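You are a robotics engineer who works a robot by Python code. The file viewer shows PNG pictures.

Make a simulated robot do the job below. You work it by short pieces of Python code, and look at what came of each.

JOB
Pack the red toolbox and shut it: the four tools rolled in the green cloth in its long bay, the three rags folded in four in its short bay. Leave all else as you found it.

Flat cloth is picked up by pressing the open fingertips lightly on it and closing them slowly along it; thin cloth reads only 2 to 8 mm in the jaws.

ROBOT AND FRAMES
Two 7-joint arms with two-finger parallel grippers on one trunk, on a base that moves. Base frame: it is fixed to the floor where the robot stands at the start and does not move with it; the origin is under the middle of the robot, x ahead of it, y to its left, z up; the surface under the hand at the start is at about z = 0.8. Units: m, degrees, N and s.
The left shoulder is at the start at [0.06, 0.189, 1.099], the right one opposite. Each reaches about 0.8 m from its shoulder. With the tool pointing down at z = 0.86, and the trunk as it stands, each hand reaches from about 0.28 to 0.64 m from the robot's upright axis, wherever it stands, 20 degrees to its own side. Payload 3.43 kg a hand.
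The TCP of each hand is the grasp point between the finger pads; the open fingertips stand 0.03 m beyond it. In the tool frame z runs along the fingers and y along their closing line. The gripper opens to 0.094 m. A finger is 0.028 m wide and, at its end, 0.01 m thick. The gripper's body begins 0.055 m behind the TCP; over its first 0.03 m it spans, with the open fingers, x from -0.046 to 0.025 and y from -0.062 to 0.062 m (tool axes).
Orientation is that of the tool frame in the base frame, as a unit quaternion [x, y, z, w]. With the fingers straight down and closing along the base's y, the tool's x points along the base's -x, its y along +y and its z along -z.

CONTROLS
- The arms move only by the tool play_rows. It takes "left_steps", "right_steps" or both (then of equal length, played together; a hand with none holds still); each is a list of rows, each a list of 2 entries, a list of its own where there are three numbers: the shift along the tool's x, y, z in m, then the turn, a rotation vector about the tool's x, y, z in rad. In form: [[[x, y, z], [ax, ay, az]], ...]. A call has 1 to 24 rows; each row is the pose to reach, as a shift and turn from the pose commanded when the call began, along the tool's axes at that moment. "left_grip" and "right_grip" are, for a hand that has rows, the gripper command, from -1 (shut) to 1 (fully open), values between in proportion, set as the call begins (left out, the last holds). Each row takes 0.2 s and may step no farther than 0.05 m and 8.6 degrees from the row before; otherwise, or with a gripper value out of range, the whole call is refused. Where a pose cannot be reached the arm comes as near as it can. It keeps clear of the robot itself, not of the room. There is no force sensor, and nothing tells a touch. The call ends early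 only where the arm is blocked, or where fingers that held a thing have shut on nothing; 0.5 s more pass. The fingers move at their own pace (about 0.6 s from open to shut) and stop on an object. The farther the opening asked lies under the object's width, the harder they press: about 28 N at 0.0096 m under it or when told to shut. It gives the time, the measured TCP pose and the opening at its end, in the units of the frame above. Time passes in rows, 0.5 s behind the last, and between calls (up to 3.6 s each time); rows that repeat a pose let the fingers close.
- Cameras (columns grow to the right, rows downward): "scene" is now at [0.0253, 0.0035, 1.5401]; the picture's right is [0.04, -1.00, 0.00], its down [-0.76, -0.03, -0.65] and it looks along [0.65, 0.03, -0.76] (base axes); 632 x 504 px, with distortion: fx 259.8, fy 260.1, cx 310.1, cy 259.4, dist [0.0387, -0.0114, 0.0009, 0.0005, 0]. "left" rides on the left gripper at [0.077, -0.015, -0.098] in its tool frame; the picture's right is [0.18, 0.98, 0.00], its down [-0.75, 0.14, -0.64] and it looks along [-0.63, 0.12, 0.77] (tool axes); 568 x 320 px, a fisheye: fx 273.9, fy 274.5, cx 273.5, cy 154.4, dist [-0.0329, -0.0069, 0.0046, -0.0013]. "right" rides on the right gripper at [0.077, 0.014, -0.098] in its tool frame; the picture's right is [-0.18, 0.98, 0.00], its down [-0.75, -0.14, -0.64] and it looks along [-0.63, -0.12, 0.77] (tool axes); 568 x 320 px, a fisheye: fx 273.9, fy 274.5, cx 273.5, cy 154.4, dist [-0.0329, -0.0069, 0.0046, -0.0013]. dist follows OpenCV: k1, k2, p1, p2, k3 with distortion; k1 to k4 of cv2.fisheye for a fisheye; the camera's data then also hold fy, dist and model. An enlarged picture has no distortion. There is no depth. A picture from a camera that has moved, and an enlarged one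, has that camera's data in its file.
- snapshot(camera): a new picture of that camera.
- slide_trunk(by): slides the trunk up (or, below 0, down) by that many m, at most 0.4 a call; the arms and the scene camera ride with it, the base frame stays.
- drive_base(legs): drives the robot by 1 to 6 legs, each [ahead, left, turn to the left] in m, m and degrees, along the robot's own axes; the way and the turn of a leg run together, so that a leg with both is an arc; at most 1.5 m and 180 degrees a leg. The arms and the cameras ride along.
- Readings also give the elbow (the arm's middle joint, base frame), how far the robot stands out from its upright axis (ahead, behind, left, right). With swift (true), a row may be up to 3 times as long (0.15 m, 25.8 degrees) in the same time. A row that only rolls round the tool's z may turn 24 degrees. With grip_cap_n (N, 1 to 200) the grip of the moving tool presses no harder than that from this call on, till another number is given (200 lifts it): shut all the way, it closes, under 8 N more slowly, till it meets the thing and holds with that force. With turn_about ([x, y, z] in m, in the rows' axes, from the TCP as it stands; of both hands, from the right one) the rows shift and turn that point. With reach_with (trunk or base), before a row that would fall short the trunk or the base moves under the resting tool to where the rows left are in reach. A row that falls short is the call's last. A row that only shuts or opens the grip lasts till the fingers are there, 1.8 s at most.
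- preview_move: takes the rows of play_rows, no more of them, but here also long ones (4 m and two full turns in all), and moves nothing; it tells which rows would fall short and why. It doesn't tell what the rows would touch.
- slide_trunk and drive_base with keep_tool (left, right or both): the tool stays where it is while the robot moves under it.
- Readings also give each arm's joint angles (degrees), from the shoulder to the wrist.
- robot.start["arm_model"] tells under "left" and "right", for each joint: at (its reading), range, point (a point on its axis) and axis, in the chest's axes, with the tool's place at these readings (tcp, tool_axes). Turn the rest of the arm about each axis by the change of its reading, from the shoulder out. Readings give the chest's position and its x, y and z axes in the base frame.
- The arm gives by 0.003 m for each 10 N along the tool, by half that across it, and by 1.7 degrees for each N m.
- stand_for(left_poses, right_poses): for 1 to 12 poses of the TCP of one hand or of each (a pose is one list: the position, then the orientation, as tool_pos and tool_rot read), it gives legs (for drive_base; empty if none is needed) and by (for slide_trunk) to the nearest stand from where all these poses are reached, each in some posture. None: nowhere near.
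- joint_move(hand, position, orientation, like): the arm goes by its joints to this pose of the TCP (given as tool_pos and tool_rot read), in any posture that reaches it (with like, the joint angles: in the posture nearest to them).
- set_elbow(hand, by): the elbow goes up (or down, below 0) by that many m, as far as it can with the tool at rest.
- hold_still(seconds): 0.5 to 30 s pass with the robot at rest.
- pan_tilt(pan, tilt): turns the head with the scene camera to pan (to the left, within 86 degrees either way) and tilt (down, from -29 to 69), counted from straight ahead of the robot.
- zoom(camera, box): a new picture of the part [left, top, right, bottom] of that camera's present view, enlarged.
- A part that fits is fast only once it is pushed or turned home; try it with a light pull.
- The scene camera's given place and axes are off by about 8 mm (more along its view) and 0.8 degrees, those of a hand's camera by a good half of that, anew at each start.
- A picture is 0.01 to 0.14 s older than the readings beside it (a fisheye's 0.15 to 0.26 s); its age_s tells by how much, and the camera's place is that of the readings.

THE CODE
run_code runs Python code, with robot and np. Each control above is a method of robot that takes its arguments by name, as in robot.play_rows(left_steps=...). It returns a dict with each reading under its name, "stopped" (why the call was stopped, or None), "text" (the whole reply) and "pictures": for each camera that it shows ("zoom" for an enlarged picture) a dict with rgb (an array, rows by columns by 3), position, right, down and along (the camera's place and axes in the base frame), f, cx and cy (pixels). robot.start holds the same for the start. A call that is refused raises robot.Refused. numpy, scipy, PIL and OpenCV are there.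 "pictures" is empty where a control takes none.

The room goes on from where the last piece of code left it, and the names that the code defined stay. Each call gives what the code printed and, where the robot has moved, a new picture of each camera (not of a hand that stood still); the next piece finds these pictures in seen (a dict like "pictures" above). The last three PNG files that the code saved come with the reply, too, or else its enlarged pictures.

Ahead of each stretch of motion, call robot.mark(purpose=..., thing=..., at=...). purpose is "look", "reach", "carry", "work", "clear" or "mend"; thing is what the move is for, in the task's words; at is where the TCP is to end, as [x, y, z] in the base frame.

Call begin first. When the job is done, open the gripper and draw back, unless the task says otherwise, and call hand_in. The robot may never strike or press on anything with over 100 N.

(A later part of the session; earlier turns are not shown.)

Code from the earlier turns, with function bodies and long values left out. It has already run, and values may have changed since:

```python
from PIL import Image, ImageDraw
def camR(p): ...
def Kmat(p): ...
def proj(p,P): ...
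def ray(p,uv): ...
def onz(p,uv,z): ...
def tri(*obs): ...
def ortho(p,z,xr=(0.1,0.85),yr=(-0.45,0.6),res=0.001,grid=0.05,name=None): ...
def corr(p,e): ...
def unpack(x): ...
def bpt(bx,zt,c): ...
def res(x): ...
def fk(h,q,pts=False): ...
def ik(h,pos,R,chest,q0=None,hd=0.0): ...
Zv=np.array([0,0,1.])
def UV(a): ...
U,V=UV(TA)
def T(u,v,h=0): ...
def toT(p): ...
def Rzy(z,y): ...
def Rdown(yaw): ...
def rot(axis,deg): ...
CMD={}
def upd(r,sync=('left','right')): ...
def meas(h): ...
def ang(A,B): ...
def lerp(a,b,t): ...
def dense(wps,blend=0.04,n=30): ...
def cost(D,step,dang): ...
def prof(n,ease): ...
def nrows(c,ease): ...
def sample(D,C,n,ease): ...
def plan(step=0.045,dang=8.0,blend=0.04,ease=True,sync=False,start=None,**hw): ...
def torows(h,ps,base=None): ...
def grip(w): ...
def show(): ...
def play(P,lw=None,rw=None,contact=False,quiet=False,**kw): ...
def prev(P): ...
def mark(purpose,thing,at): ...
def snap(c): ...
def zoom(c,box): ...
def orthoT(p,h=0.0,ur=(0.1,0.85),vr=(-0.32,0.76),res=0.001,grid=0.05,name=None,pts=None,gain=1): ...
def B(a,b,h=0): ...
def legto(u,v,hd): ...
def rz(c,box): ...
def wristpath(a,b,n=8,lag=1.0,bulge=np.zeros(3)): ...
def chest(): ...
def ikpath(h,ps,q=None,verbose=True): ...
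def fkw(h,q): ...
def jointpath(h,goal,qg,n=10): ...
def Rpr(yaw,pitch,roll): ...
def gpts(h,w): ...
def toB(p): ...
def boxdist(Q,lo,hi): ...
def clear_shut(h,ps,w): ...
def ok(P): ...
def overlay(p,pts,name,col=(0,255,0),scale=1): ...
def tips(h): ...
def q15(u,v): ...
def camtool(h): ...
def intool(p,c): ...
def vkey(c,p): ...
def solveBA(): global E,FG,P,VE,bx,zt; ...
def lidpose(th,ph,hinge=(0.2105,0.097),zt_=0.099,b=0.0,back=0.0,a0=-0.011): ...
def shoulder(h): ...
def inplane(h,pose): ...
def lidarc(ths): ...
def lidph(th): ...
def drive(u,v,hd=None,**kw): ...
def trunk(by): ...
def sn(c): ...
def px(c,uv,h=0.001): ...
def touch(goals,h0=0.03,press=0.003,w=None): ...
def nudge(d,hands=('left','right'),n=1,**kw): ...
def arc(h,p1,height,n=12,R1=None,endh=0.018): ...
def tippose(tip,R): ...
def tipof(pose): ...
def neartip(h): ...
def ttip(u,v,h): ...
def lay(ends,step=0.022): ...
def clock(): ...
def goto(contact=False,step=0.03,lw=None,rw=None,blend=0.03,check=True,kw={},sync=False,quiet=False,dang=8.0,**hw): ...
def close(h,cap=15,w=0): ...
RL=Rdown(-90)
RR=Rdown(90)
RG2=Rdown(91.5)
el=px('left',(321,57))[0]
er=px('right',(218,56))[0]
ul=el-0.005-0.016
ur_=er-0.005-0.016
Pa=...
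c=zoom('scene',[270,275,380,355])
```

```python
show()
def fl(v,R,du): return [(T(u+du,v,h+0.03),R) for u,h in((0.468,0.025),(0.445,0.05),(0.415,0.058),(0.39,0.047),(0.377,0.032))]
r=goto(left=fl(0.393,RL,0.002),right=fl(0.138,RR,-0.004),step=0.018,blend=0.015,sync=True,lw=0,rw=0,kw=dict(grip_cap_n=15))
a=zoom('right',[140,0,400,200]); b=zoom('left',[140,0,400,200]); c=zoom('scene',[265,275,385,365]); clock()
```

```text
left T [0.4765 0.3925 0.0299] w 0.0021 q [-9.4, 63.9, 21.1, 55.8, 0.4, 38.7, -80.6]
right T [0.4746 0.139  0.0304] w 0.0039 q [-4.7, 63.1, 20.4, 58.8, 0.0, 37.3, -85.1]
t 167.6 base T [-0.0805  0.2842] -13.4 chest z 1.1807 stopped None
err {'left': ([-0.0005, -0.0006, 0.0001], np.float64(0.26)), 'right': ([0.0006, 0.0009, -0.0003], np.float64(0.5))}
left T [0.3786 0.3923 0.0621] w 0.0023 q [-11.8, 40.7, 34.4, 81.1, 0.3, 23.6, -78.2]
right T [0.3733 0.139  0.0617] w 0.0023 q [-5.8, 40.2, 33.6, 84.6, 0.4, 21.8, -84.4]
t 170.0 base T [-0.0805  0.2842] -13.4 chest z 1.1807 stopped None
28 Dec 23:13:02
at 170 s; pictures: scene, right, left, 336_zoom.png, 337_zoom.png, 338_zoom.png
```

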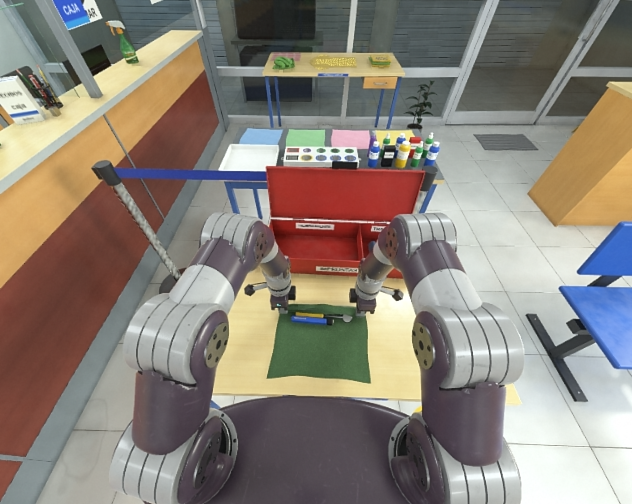

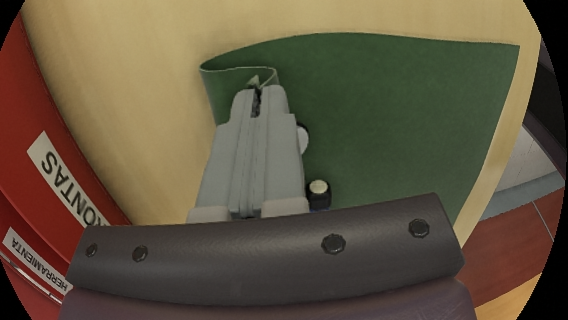

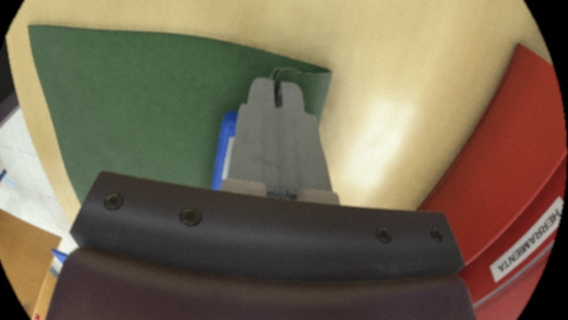

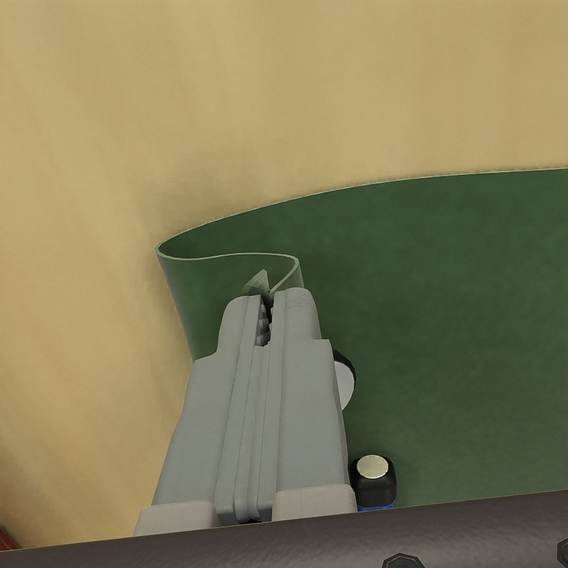

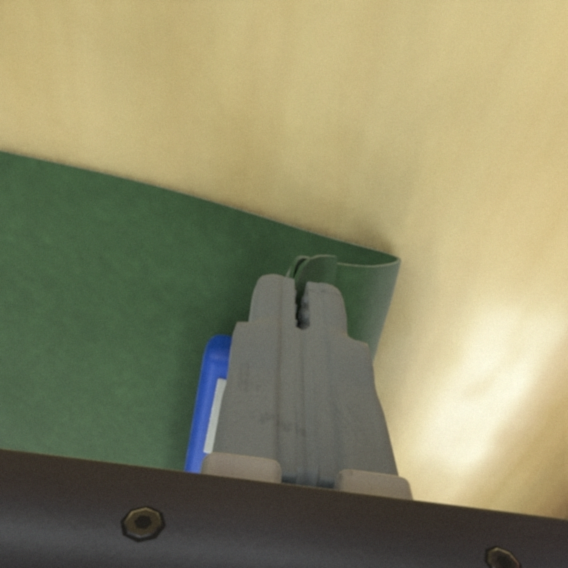

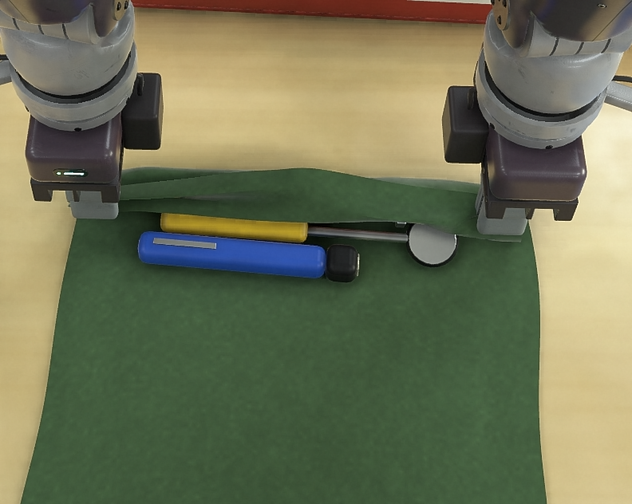

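```python
r=goto(left=[(T(0.36,0.393,0.060),RL),(T(0.349,0.393,0.052),RL)],right=[(T(0.353,0.138,0.060),RR),(T(0.341,0.138,0.052),RR)],step=0.012,blend=0.008,sync=True)
a=zoom('right',[140,0,400,200]); b=zoom('left',[140,0,400,200]); c=zoom('scene',[255,285,385,395]); orthoT(c,h=0.0,ur=(0.12,0.46),vr=(0.08,0.46),res=0.0005,grid=0.02,name='o1.png'); Image.fromarray(a['rgb']).save('o2.png'); Image.fromarray(b['rgb']).save('o3.png')
```

```text
err {'left': ([0.0002, -0.0002, -0.0004], np.float64(0.13)), 'right': ([-0.0001, -0.0002, 0.0002], np.float64(0.47))}
left T [0.3492 0.3929 0.0516] w 0.0023 q [-12.8, 38.1, 38.0, 85.8, -0.5, 18.0, -76.4]
right T [0.3409 0.1378 0.0522] w 0.0023 q [-6.1, 37.0, 37.6, 90.1, 0.9, 14.9, -85.2]
t 171.3 base T [-0.0805  0.2842] -13.4 chest z 1.1807 stopped None
at 171 s; pictures: scene, right, left, o1.png, o2.png, o3.png
```

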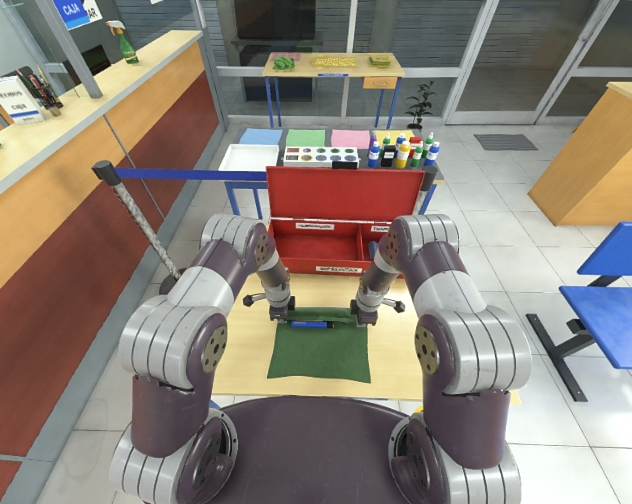

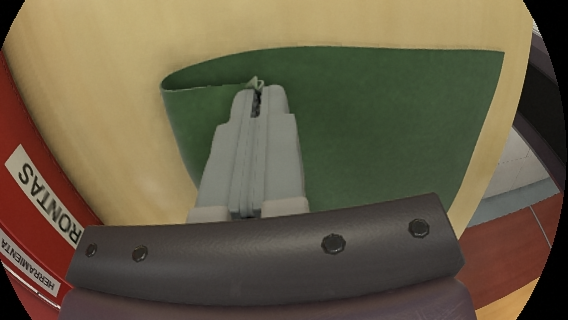

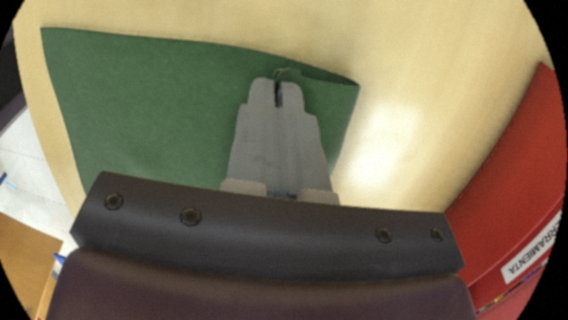

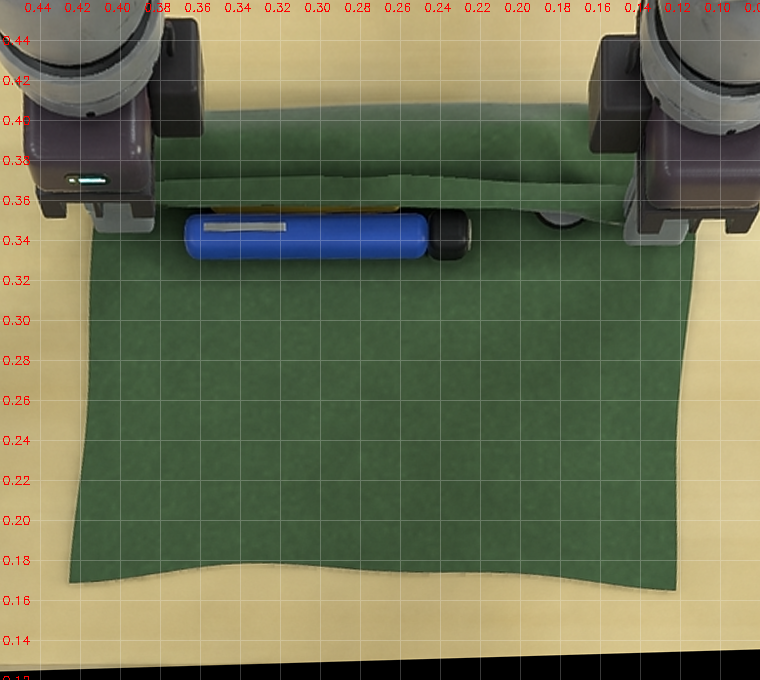

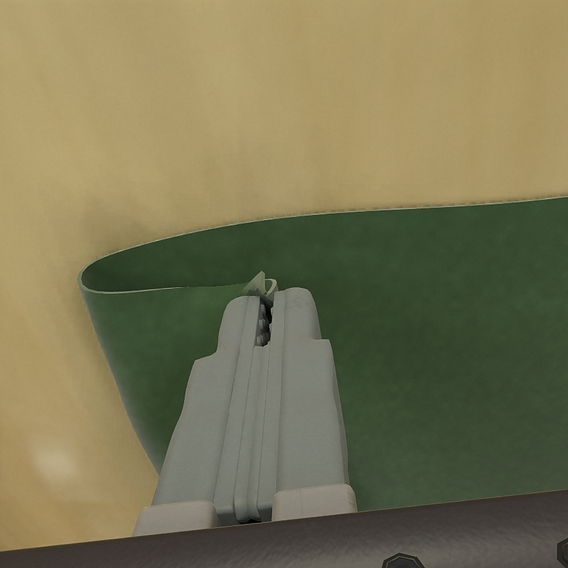

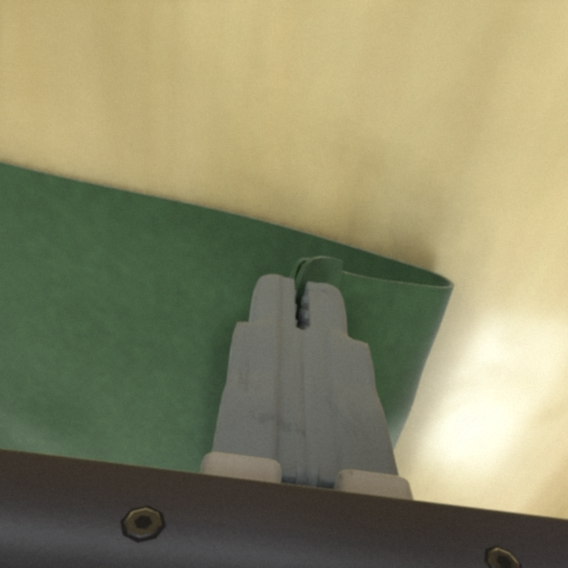

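```python
r=goto(left=[(T(0.328,0.393,0.047),RL)],right=[(T(0.322,0.138,0.047),RR)],step=0.010,sync=True,quiet=True)
mark('clear','green cloth, first turn of the roll',T(0.28,0.39,0.07))
Pa=plan(step=0.014,blend=0.012,**{h:[(CMD[h][0]-U*0.008-Zv*0.002,CMD[h][1]),(CMD[h][0]-U*0.04-Zv*0.008,CMD[h][1]),(CMD[h][0]-U*0.07+Zv*0.01,CMD[h][1])] for h in('left','right')})
r=play(Pa,lw=0.018,rw=0.018)
a=zoom('right',[60,0,320,200]); b=zoom('left',[220,0,480,200]); c=zoom('scene',[255,285,385,395]); orthoT(c,h=0.0,ur=(0.12,0.46),vr=(0.08,0.46),res=0.0005,grid=0.02,name='o1.png'); Image.fromarray(a['rgb']).save('o2.png'); Image.fromarray(b['rgb']).save('o3.png')
```

```text
err {'left': ([-0.0011, 0.0002, 0.0002], np.float64(0.0)), 'right': ([-0.0005, -0.0007, 0.0], np.float64(0.16))}
left T [0.2576 0.3931 0.0571] w 0.0182 q [-16.7, 26.4, 46.9, 101.9, -1.5, 4.6, -71.5]
right T [0.2517 0.1376 0.0567] w 0.0184 q [-8.2, 25.1, 47.9, 104.7, -4.8, 2.1, -76.9]
t 174.3 base T [-0.0805  0.2842] -13.4 chest z 1.1805 stopped None
at 174 s; pictures: scene, right, left, o1.png, o2.png, o3.png
```

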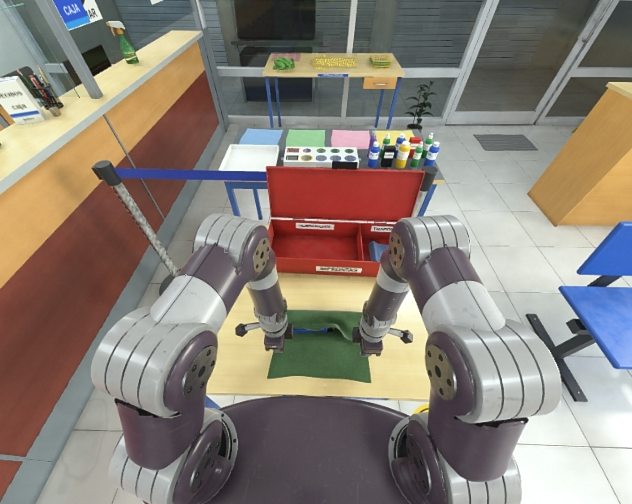

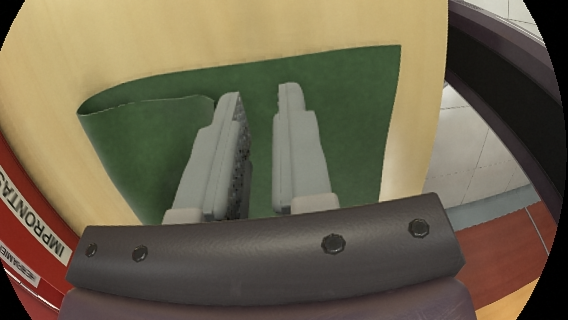

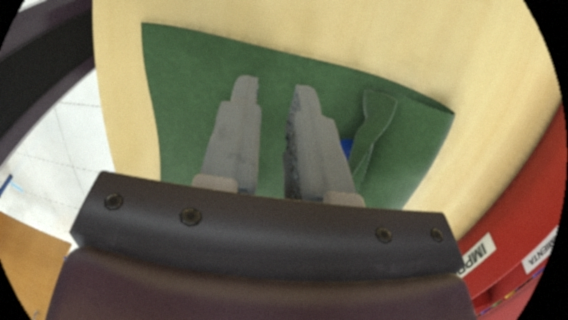

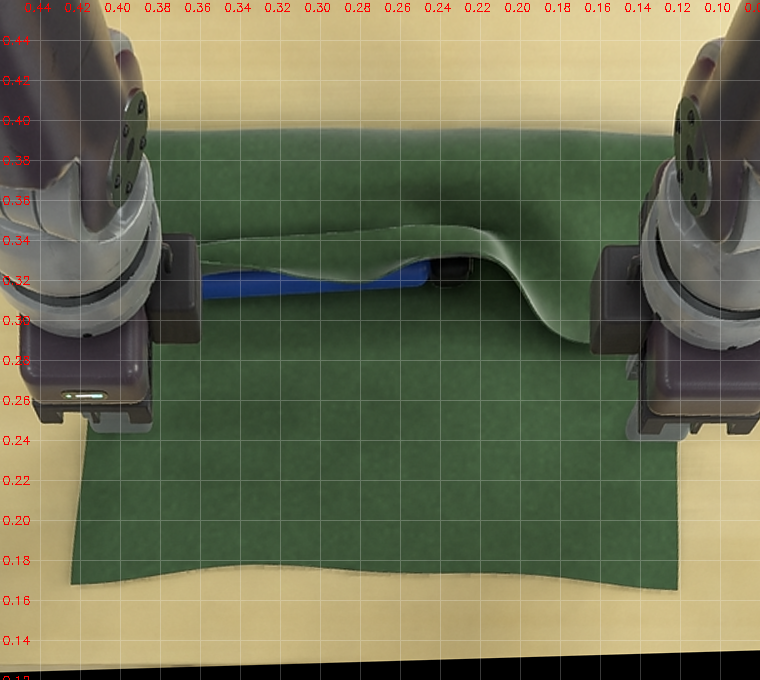

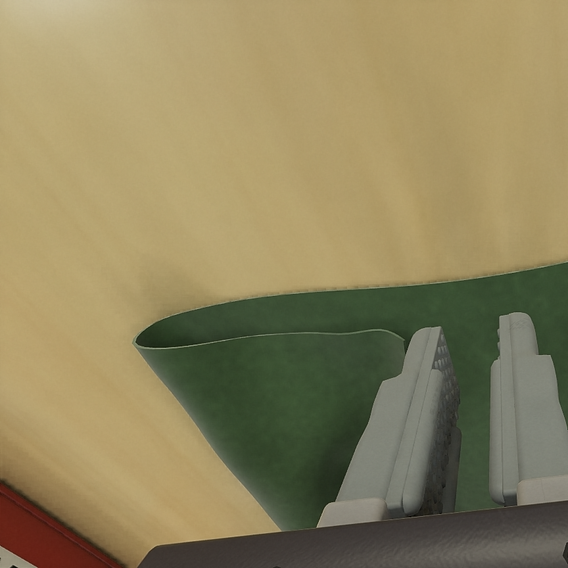

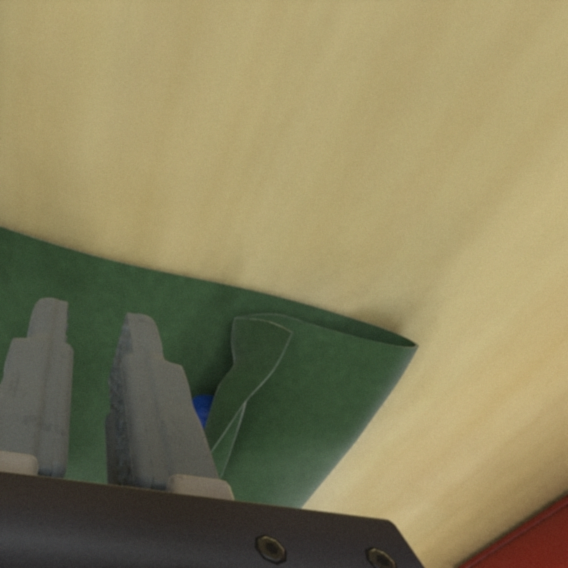

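```python
mark('work','green cloth, first turn of the roll',T(0.285,0.33,0.045))
r=goto(left=[(T(0.29,0.37,0.095),RL),(T(0.355,0.33,0.095),RL),(T(0.355,0.33,0.064),RL)],right=[(T(0.192,0.143,0.06),RR)],step=0.035,blend=0.015,lw=0.0,rw=0.034,quiet=True)
r=goto(left=[(T(0.305,0.33,0.058),RL),(T(0.292,0.33,0.042),RL),(T(0.27,0.335,0.04),RL)],step=0.014,blend=0.01,quiet=True)
mark('reach','green cloth near corners',T(0.192,0.4,0.03))
r=goto(left=[(T(0.24,0.36,0.06),RL),(T(0.194,0.401,0.06),RL)],step=0.035,blend=0.015,lw=0.034)
a=zoom('right',[40,0,340,200]); b=zoom('left',[200,0,500,200]); c=zoom('scene',[255,285,385,395]); orthoT(c,h=0.0,ur=(0.12,0.46),vr=(0.08,0.46),res=0.0005,grid=0.02,name='o1.png'); Image.fromarray(a['rgb']).save('o2.png'); Image.fromarray(b['rgb']).save('o3.png')
```

```text
err {'left': ([0.0001, 0.0002, -0.001], np.float64(0.48))}
left T [0.194  0.4012 0.059 ] w 0.0338 q [-19.1, 19.6, 53.5, 111.9, -2.5, -5.5, -68.2]
right T [0.192  0.1428 0.0602] w 0.0343 q [-11.8, 13.3, 61.3, 108.8, 2.0, -3.5, -80.1]
t 179.9 base T [-0.0805  0.2841] -13.4 chest z 1.1805 stopped None
at 180 s; pictures: scene, right, left, o1.png, o2.png, o3.png
```

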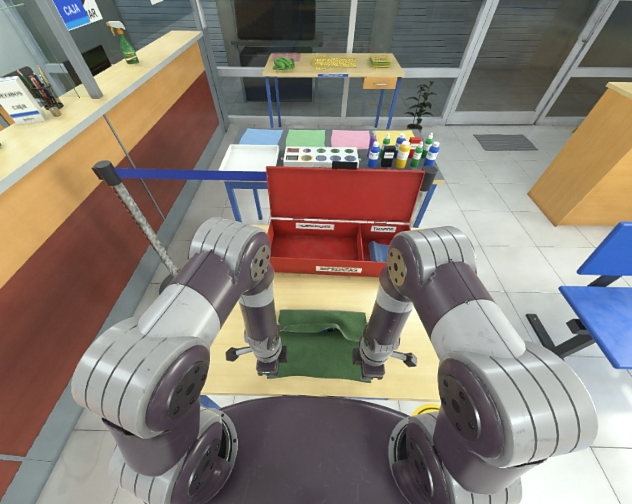

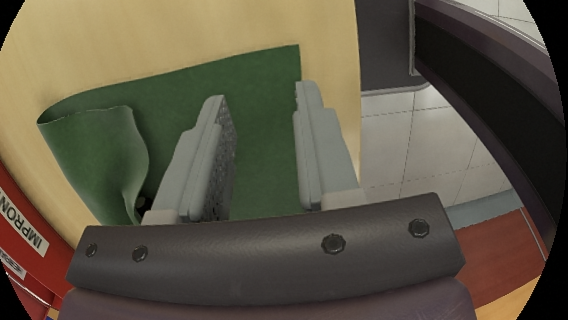

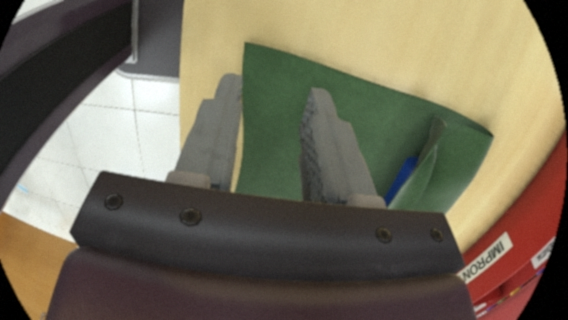

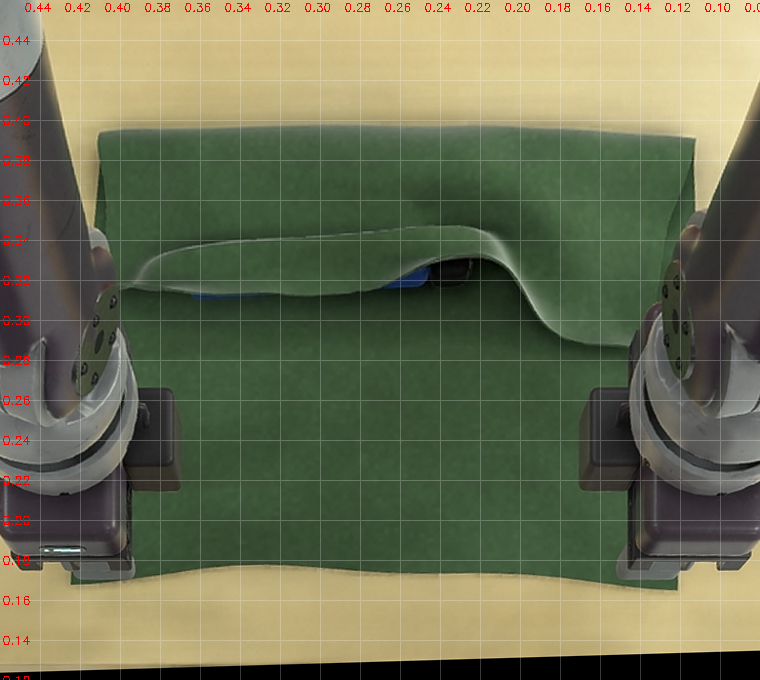

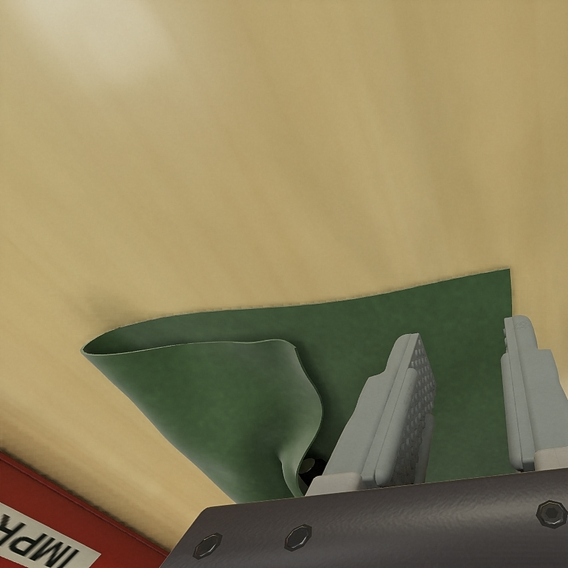

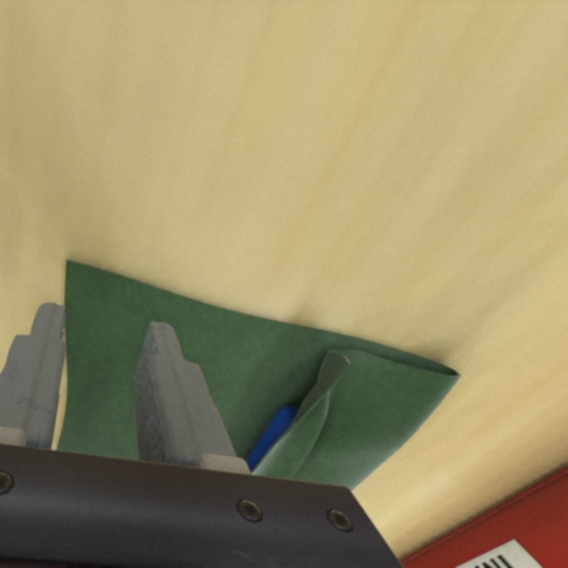

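```python
pr_=px('right',[(299,44),(301,80)]); pl_=px('left',[(245,42),(242,85)]); print(pr_,pl_)
ul=pl_[:,0].mean()+0.002+0.002+0.017; ur_=pr_[:,0].mean()+0.001+0.002+0.017; print(ul,ur_)
r=touch({'left':(ul,0.401,RL),'right':(ur_,0.143,RR)},press=0.004)
a=zoom('right',[200,30,360,150]); b=zoom('left',[190,30,350,150])
```

```text
[[0.1683 0.1198 0.001 ]
 [0.1705 0.1429 0.001 ]] [[0.1725 0.4246 0.001 ]
 [0.1747 0.3959 0.001 ]]
0.194568904517476 0.18937036845109506
err {'left': ([-0.0005, 0.0007, 0.0018], np.float64(0.33)), 'right': ([-0.0009, 0.0004, 0.0018], np.float64(0.25))}
left T [0.1939 0.4016 0.0278] w 0.0338 q [-19.4, 25.8, 56.1, 106.2, 1.4, -8.4, -71.8]
right T [0.1884 0.1432 0.0278] w 0.0343 q [-12.0, 22.5, 60.7, 105.7, 0.8, -8.9, -79.1]
t 181.0 base T [-0.0805  0.2842] -13.4 chest z 1.181 stopped None
at 181 s; pictures: scene, right, left, 364_zoom.png, 365_zoom.png
```

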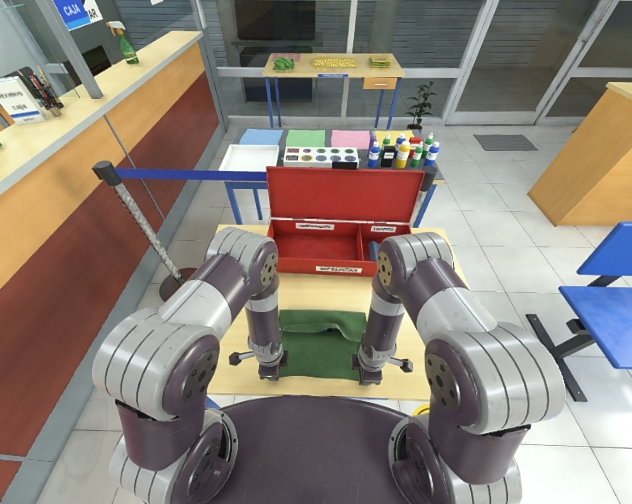

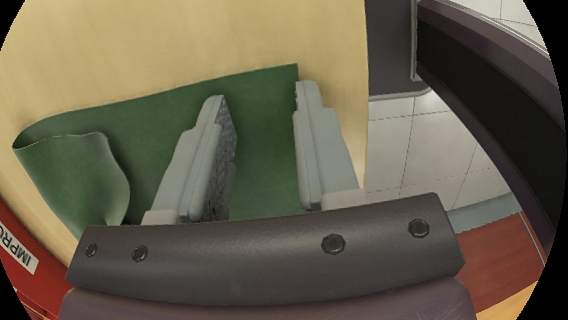

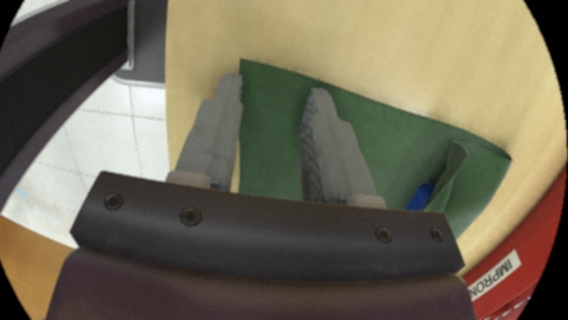

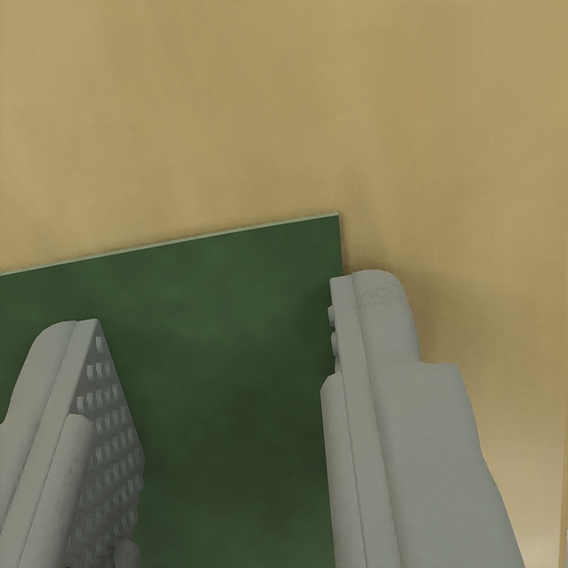

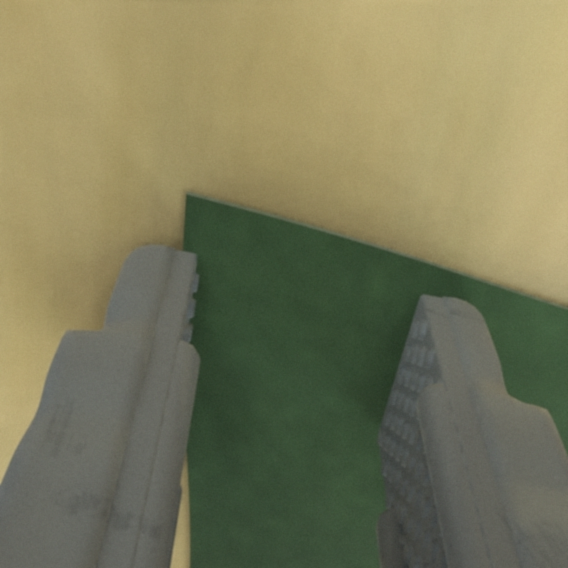

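```python
mark('work','green cloth, outer turn of the roll',T(0.397,0.39,0.046))
Pa={h:[(CMD[h][0]+U*d,CMD[h][1]) for d in (0,0.001,0.003,0.005,0.007,0.009,0.010,0.011,0.012)] for h in('left','right')}
r=play(Pa,lw=0,rw=0,grip_cap_n=7.5,contact=True)
a=zoom('right',[200,30,340,150]); b=zoom('left',[210,30,350,150])
```

```text
err {'left': ([-0.0009, 0.0004, 0.002], np.float64(0.19)), 'right': ([-0.0012, 0.0015, 0.002], np.float64(0.25))}
left T [0.2056 0.4012 0.028 ] w 0.0092 q [-18.4, 26.6, 54.9, 104.6, -0.1, -6.2, -71.5]
right T [0.1999 0.1442 0.028 ] w 0.0028 q [-11.6, 23.4, 59.4, 104.1, 0.8, -6.9, -79.6]
t 185.3 base T [-0.0805  0.2842] -13.4 chest z 1.1808 stopped None
at 185 s; pictures: scene, right, left, 368_zoom.png, 369_zoom.png
```

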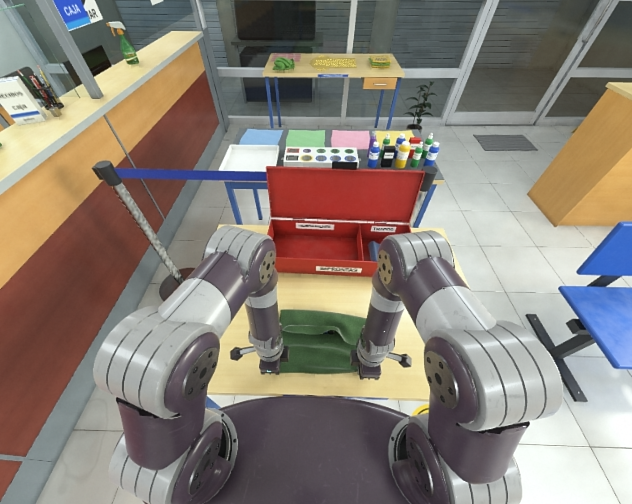

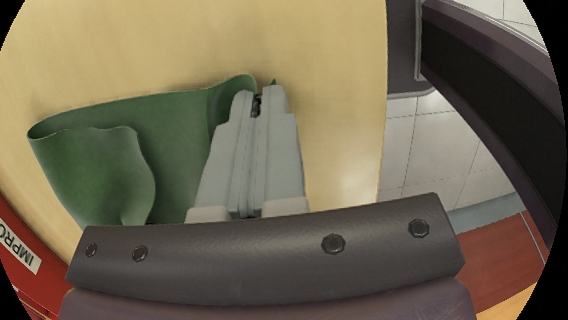

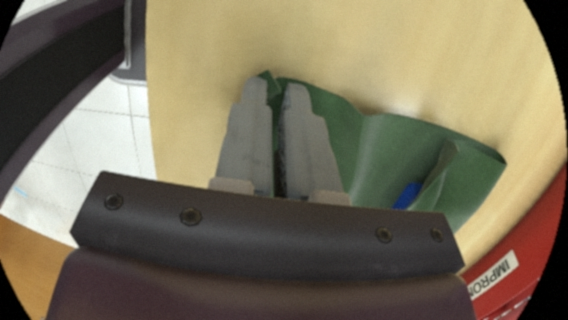

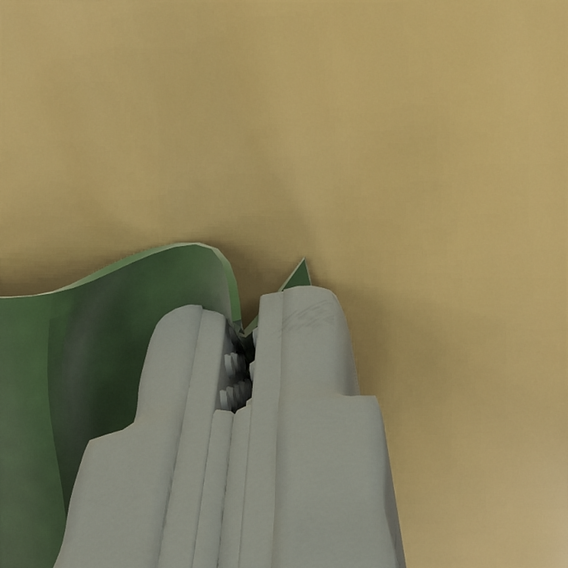

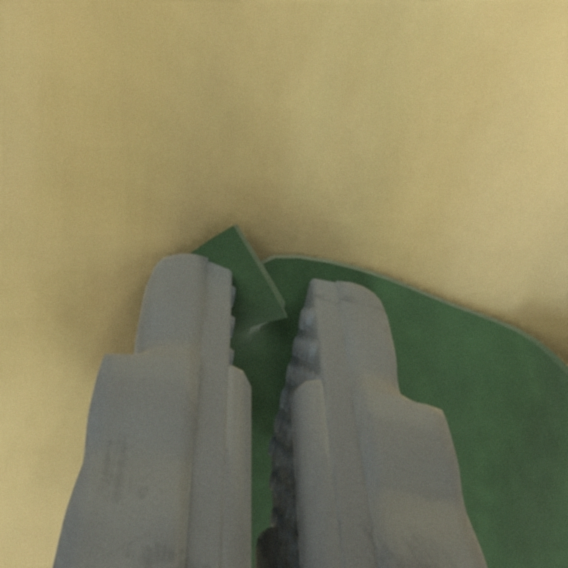

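```python
r=nudge(Zv*0.0005,lw=0,rw=0,grip_cap_n=18)
def fo(v,R,du): return [(T(u+du,v,h+0.03),R) for u,h in((0.212,0.035),(0.24,0.072),(0.285,0.095),(0.33,0.093))]
r=goto(left=fo(0.398,RL,0.002),right=fo(0.141,RR,-0.002),step=0.022,blend=0.02,sync=True)
a=zoom('right',[140,0,400,200]); b=zoom('left',[140,0,400,200]); c=zoom('scene',[255,275,385,385])
```

```text
err {'left': ([-0.0002, 0.0005, 0.0019], np.float64(0.15)), 'right': ([-0.0004, 0.0015, 0.0014], np.float64(0.42))}
left T [0.2063 0.4014 0.0284] w 0.0069 q [-18.2, 26.6, 54.7, 104.6, -0.8, -5.9, -70.8]
right T [0.2007 0.1443 0.0279] w 0.0025 q [-11.5, 23.4, 59.3, 104.1, 0.0, -6.7, -79.0]
t 186.1 base T [-0.0804  0.2842] -13.3 chest z 1.1807 stopped None
err {'left': ([-0.0005, -0.0001, 0.0005], np.float64(0.16)), 'right': ([-0.0, 0.001, 0.0], np.float64(0.4))}
left T [0.3316 0.3978 0.1235] w 0.0021 q [-12.7, 23.2, 39.7, 93.3, -0.3, 23.7, -76.9]
right T [0.3277 0.142  0.123 ] w 0.0025 q [-7.0, 23.2, 38.3, 96.7, 0.3, 21.9, -83.7]
t 188.7 base T [-0.0805  0.2842] -13.4 chest z 1.1817 stopped None
at 189 s; pictures: scene, right, left, 374_zoom.png, 375_zoom.png, 376_zoom.png
```

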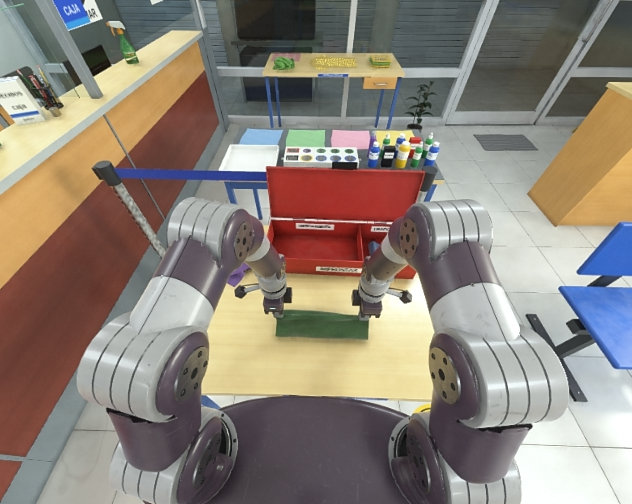

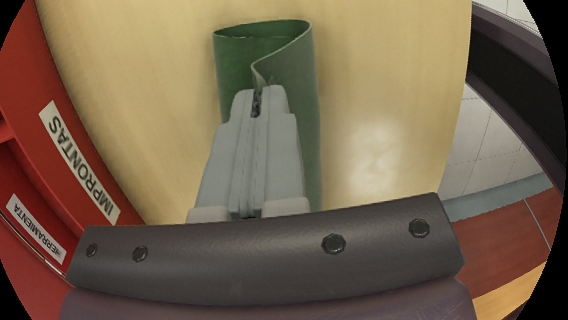

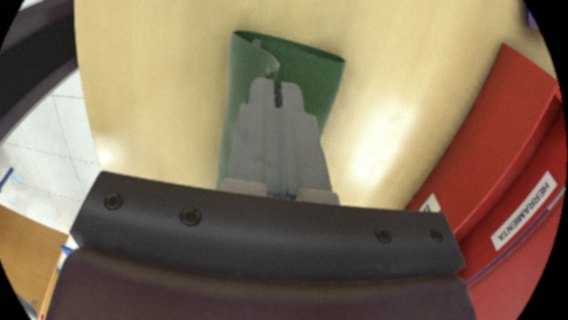

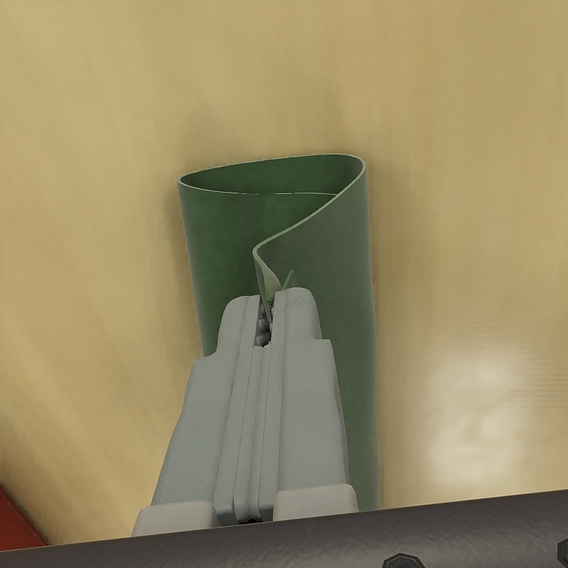

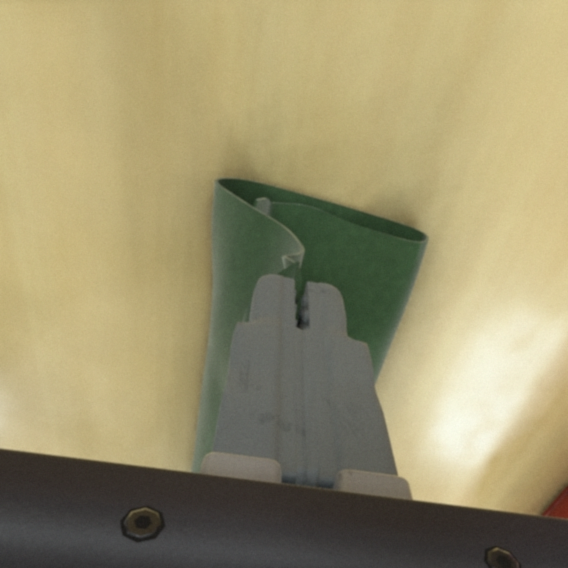

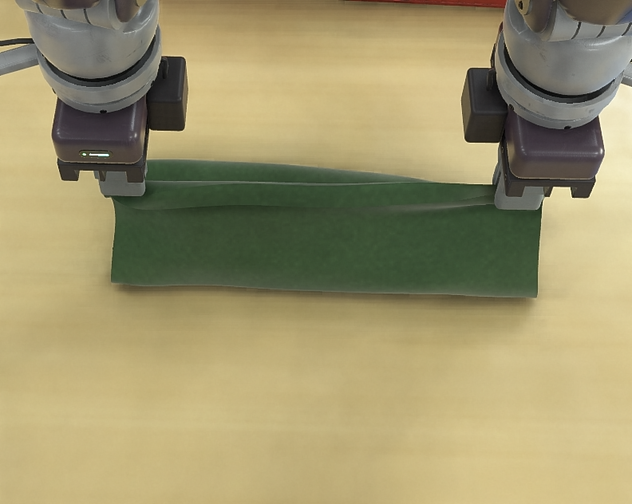

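```python
def fo2(v,R,du): return [(T(u+du,v,h+0.03),R) for u,h in((0.372,0.078),(0.402,0.05),(0.414,0.028))]
r=goto(left=fo2(0.396,RL,0.002),right=fo2(0.139,RR,-0.001),step=0.016,blend=0.02,sync=True)
a=zoom('right',[180,0,440,200]); b=zoom('left',[100,0,360,200]); c=zoom('scene',[265,275,385,365]); orthoT(c,h=0.015,ur=(0.26,0.48),vr=(0.08,0.46),res=0.0005,grid=0.02,name='o1.png'); Image.fromarray(a['rgb']).save('o2.png'); Image.fromarray(b['rgb']).save('o3.png')
```

```text
err {'left': ([0.0001, -0.0004, -0.0002], np.float64(0.15)), 'right': ([0.0, -0.0003, -0.001], np.float64(0.48))}
left T [0.4161 0.3956 0.0578] w 0.0021 q [-10.5, 46.4, 32.7, 70.9, -0.2, 29.9, -79.2]
right T [0.4131 0.1387 0.057 ] w 0.0025 q [-5.2, 46.2, 31.6, 73.9, 0.5, 28.5, -85.3]
t 190.9 base T [-0.0805  0.2842] -13.4 chest z 1.1818 stopped None
at 191 s; pictures: scene, right, left, o1.png, o2.png, o3.png
```

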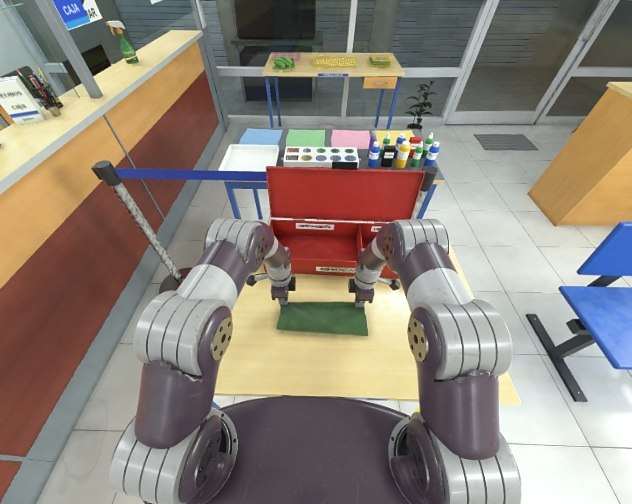

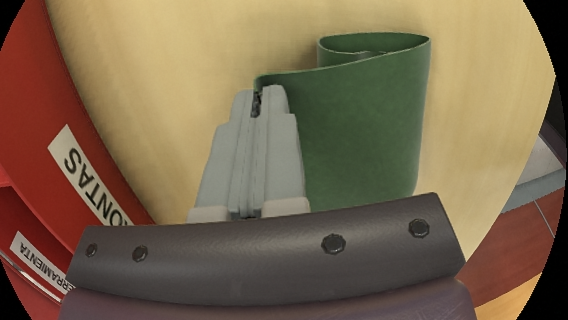

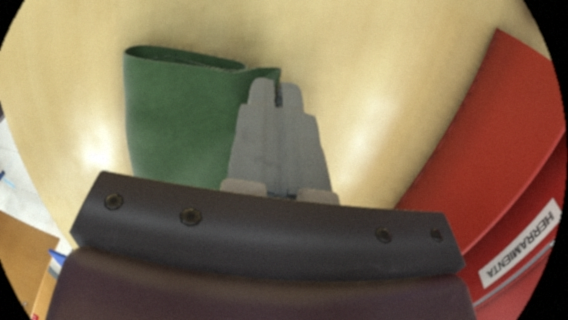

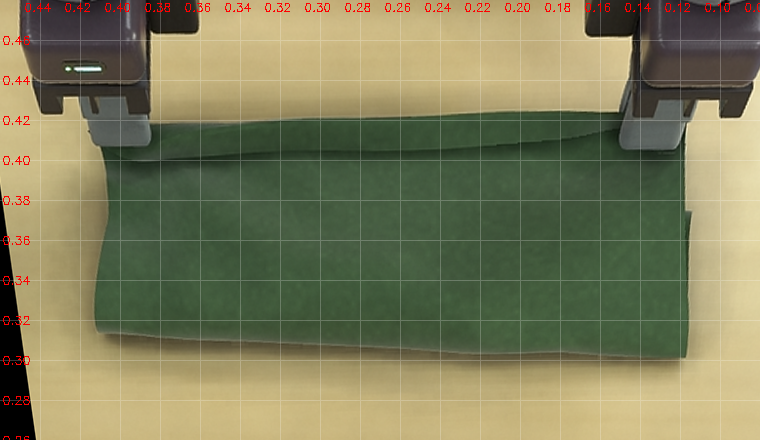

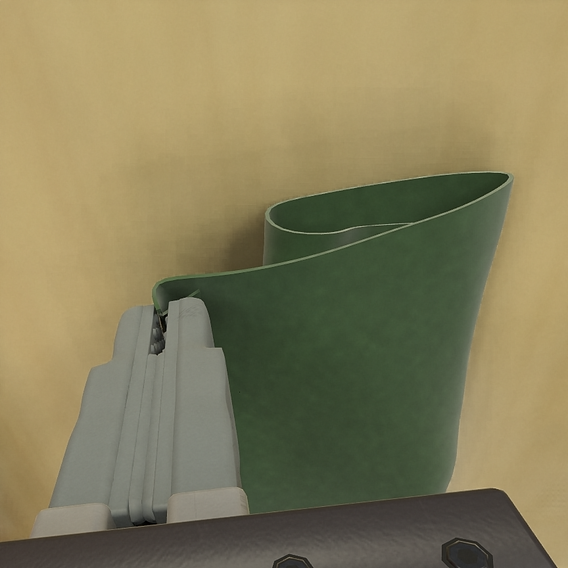

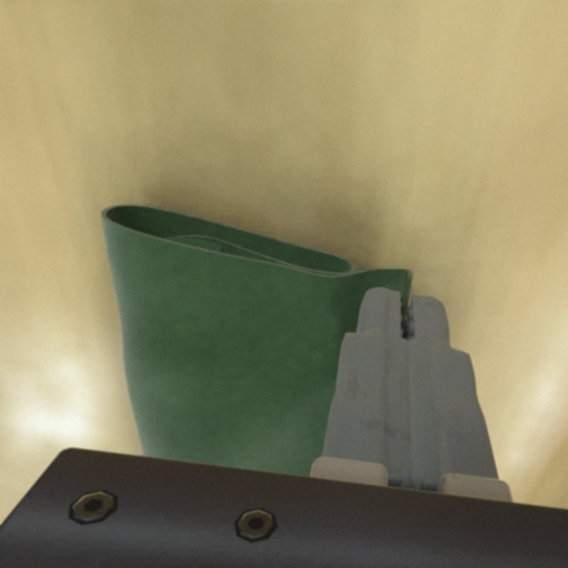

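```python
r=goto(left=[(T(0.428,0.396,0.048),RL),(T(0.428,0.396,0.037),RL)],right=[(T(0.428,0.139,0.048),RR),(T(0.430,0.139,0.037),RR)],step=0.010,blend=0.008,sync=True)
a=zoom('right',[180,0,440,200]); b=zoom('left',[100,0,360,200]); c=zoom('scene',[265,275,385,365]); orthoT(c,h=0.015,ur=(0.26,0.48),vr=(0.08,0.46),res=0.0005,grid=0.02,name='o1.png'); Image.fromarray(a['rgb']).save('o2.png'); Image.fromarray(b['rgb']).save('o3.png')
```

```text
err {'left': ([0.0006, -0.0005, 0.0028], np.float64(0.12)), 'right': ([-0.0002, 0.0, 0.001], np.float64(0.25))}
left T [0.4287 0.3956 0.0398] w 0.0023 q [-10.1, 51.6, 31.1, 66.4, 0.2, 30.7, -80.0]
right T [0.4298 0.139  0.038 ] w 0.0025 q [-5.3, 52.1, 29.7, 68.5, -0.4, 29.5, -84.4]
t 192.1 base T [-0.0805  0.2842] -13.4 chest z 1.1818 stopped None
at 192 s; pictures: scene, right, left, o1.png, o2.png, o3.png
```

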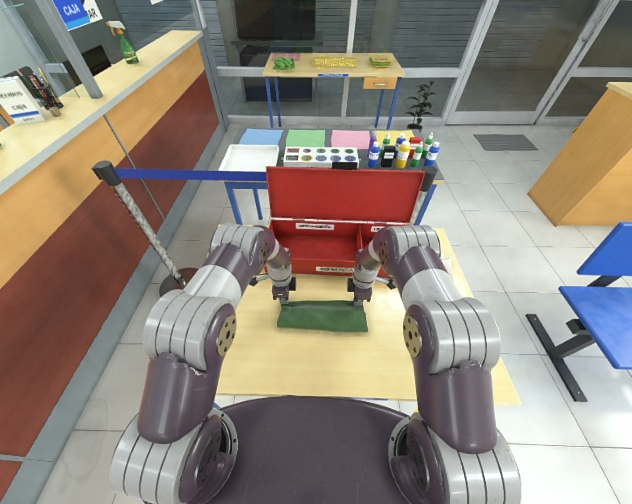

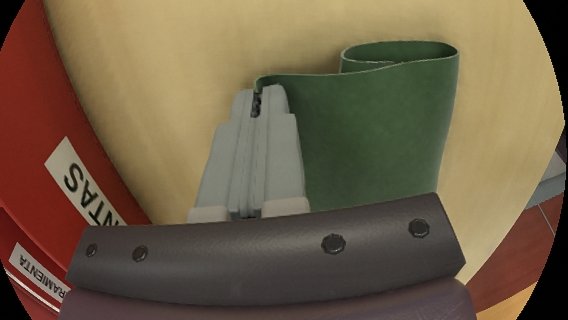

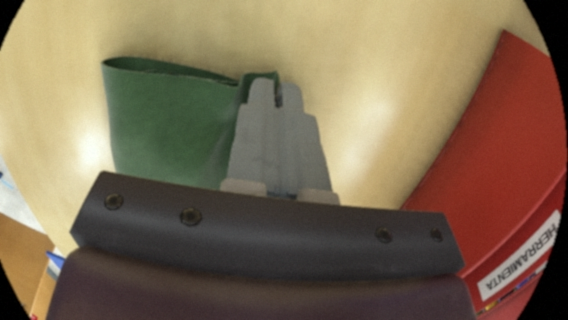

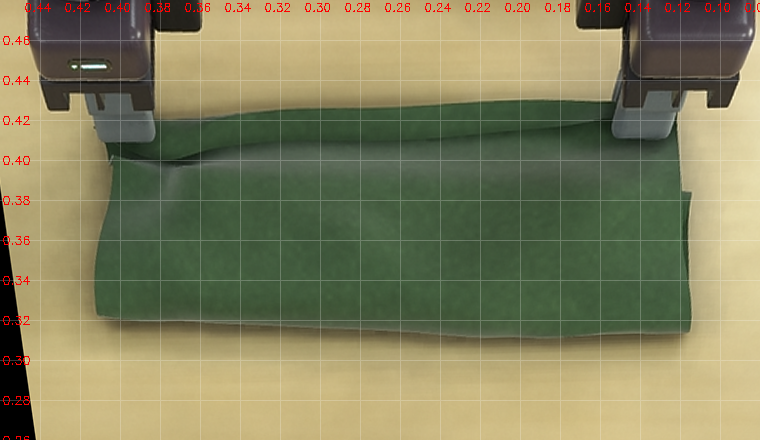

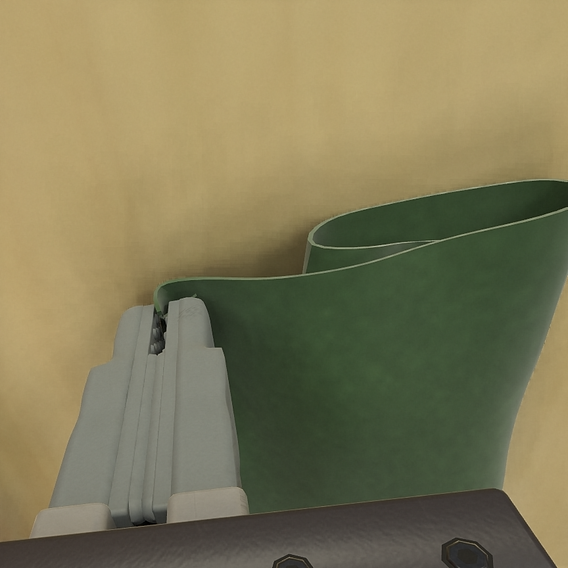

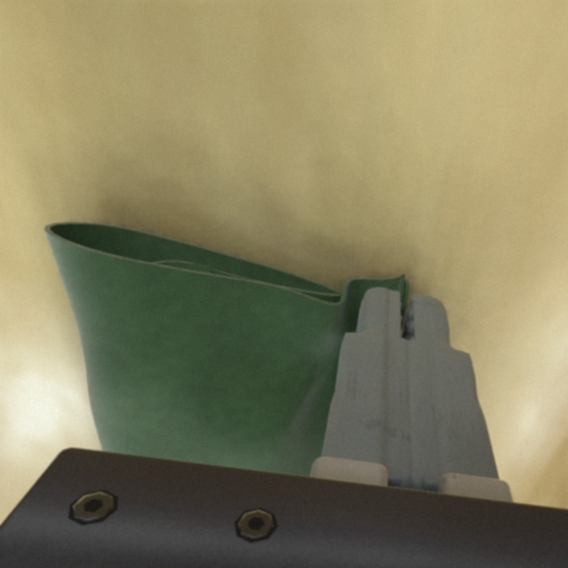

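```python
mark('clear','green cloth roll',T(0.47,0.39,0.1))
Pa=plan(step=0.012,blend=0.008,**{h:[(CMD[h][0]+U*0.006-Zv*0.001,CMD[h][1]),(T(0.468,toT(CMD[h][0])[1],0.0345),CMD[h][1]),(T(0.475,toT(CMD[h][0])[1],0.075),CMD[h][1])] for h in('left','right')})
r=play(Pa,lw=0.016,rw=0.016)
a=zoom('right',[220,0,460,200]); b=zoom('left',[70,0,320,200]); c=zoom('scene',[265,275,385,365]); orthoT(c,h=0.015,ur=(0.26,0.48),vr=(0.08,0.46),res=0.0005,grid=0.02,name='o1.png'); Image.fromarray(a['rgb']).save('o2.png'); Image.fromarray(b['rgb']).save('o3.png')
```

```text
err {'left': ([-0.0013, 0.0009, -0.0029], np.float64(0.11)), 'right': ([-0.0002, 0.0006, 0.0], np.float64(0.11))}
left T [0.4736 0.3962 0.0721] w 0.0161 q [-9.1, 55.9, 24.0, 58.6, 0.2, 41.3, -80.9]
right T [0.4746 0.1395 0.075 ] w 0.0156 q [-4.8, 55.4, 22.9, 61.1, -0.2, 40.4, -85.1]
t 194.8 base T [-0.0805  0.2842] -13.4 chest z 1.1817 stopped None
at 195 s; pictures: scene, right, left, o1.png, o2.png, o3.png
```

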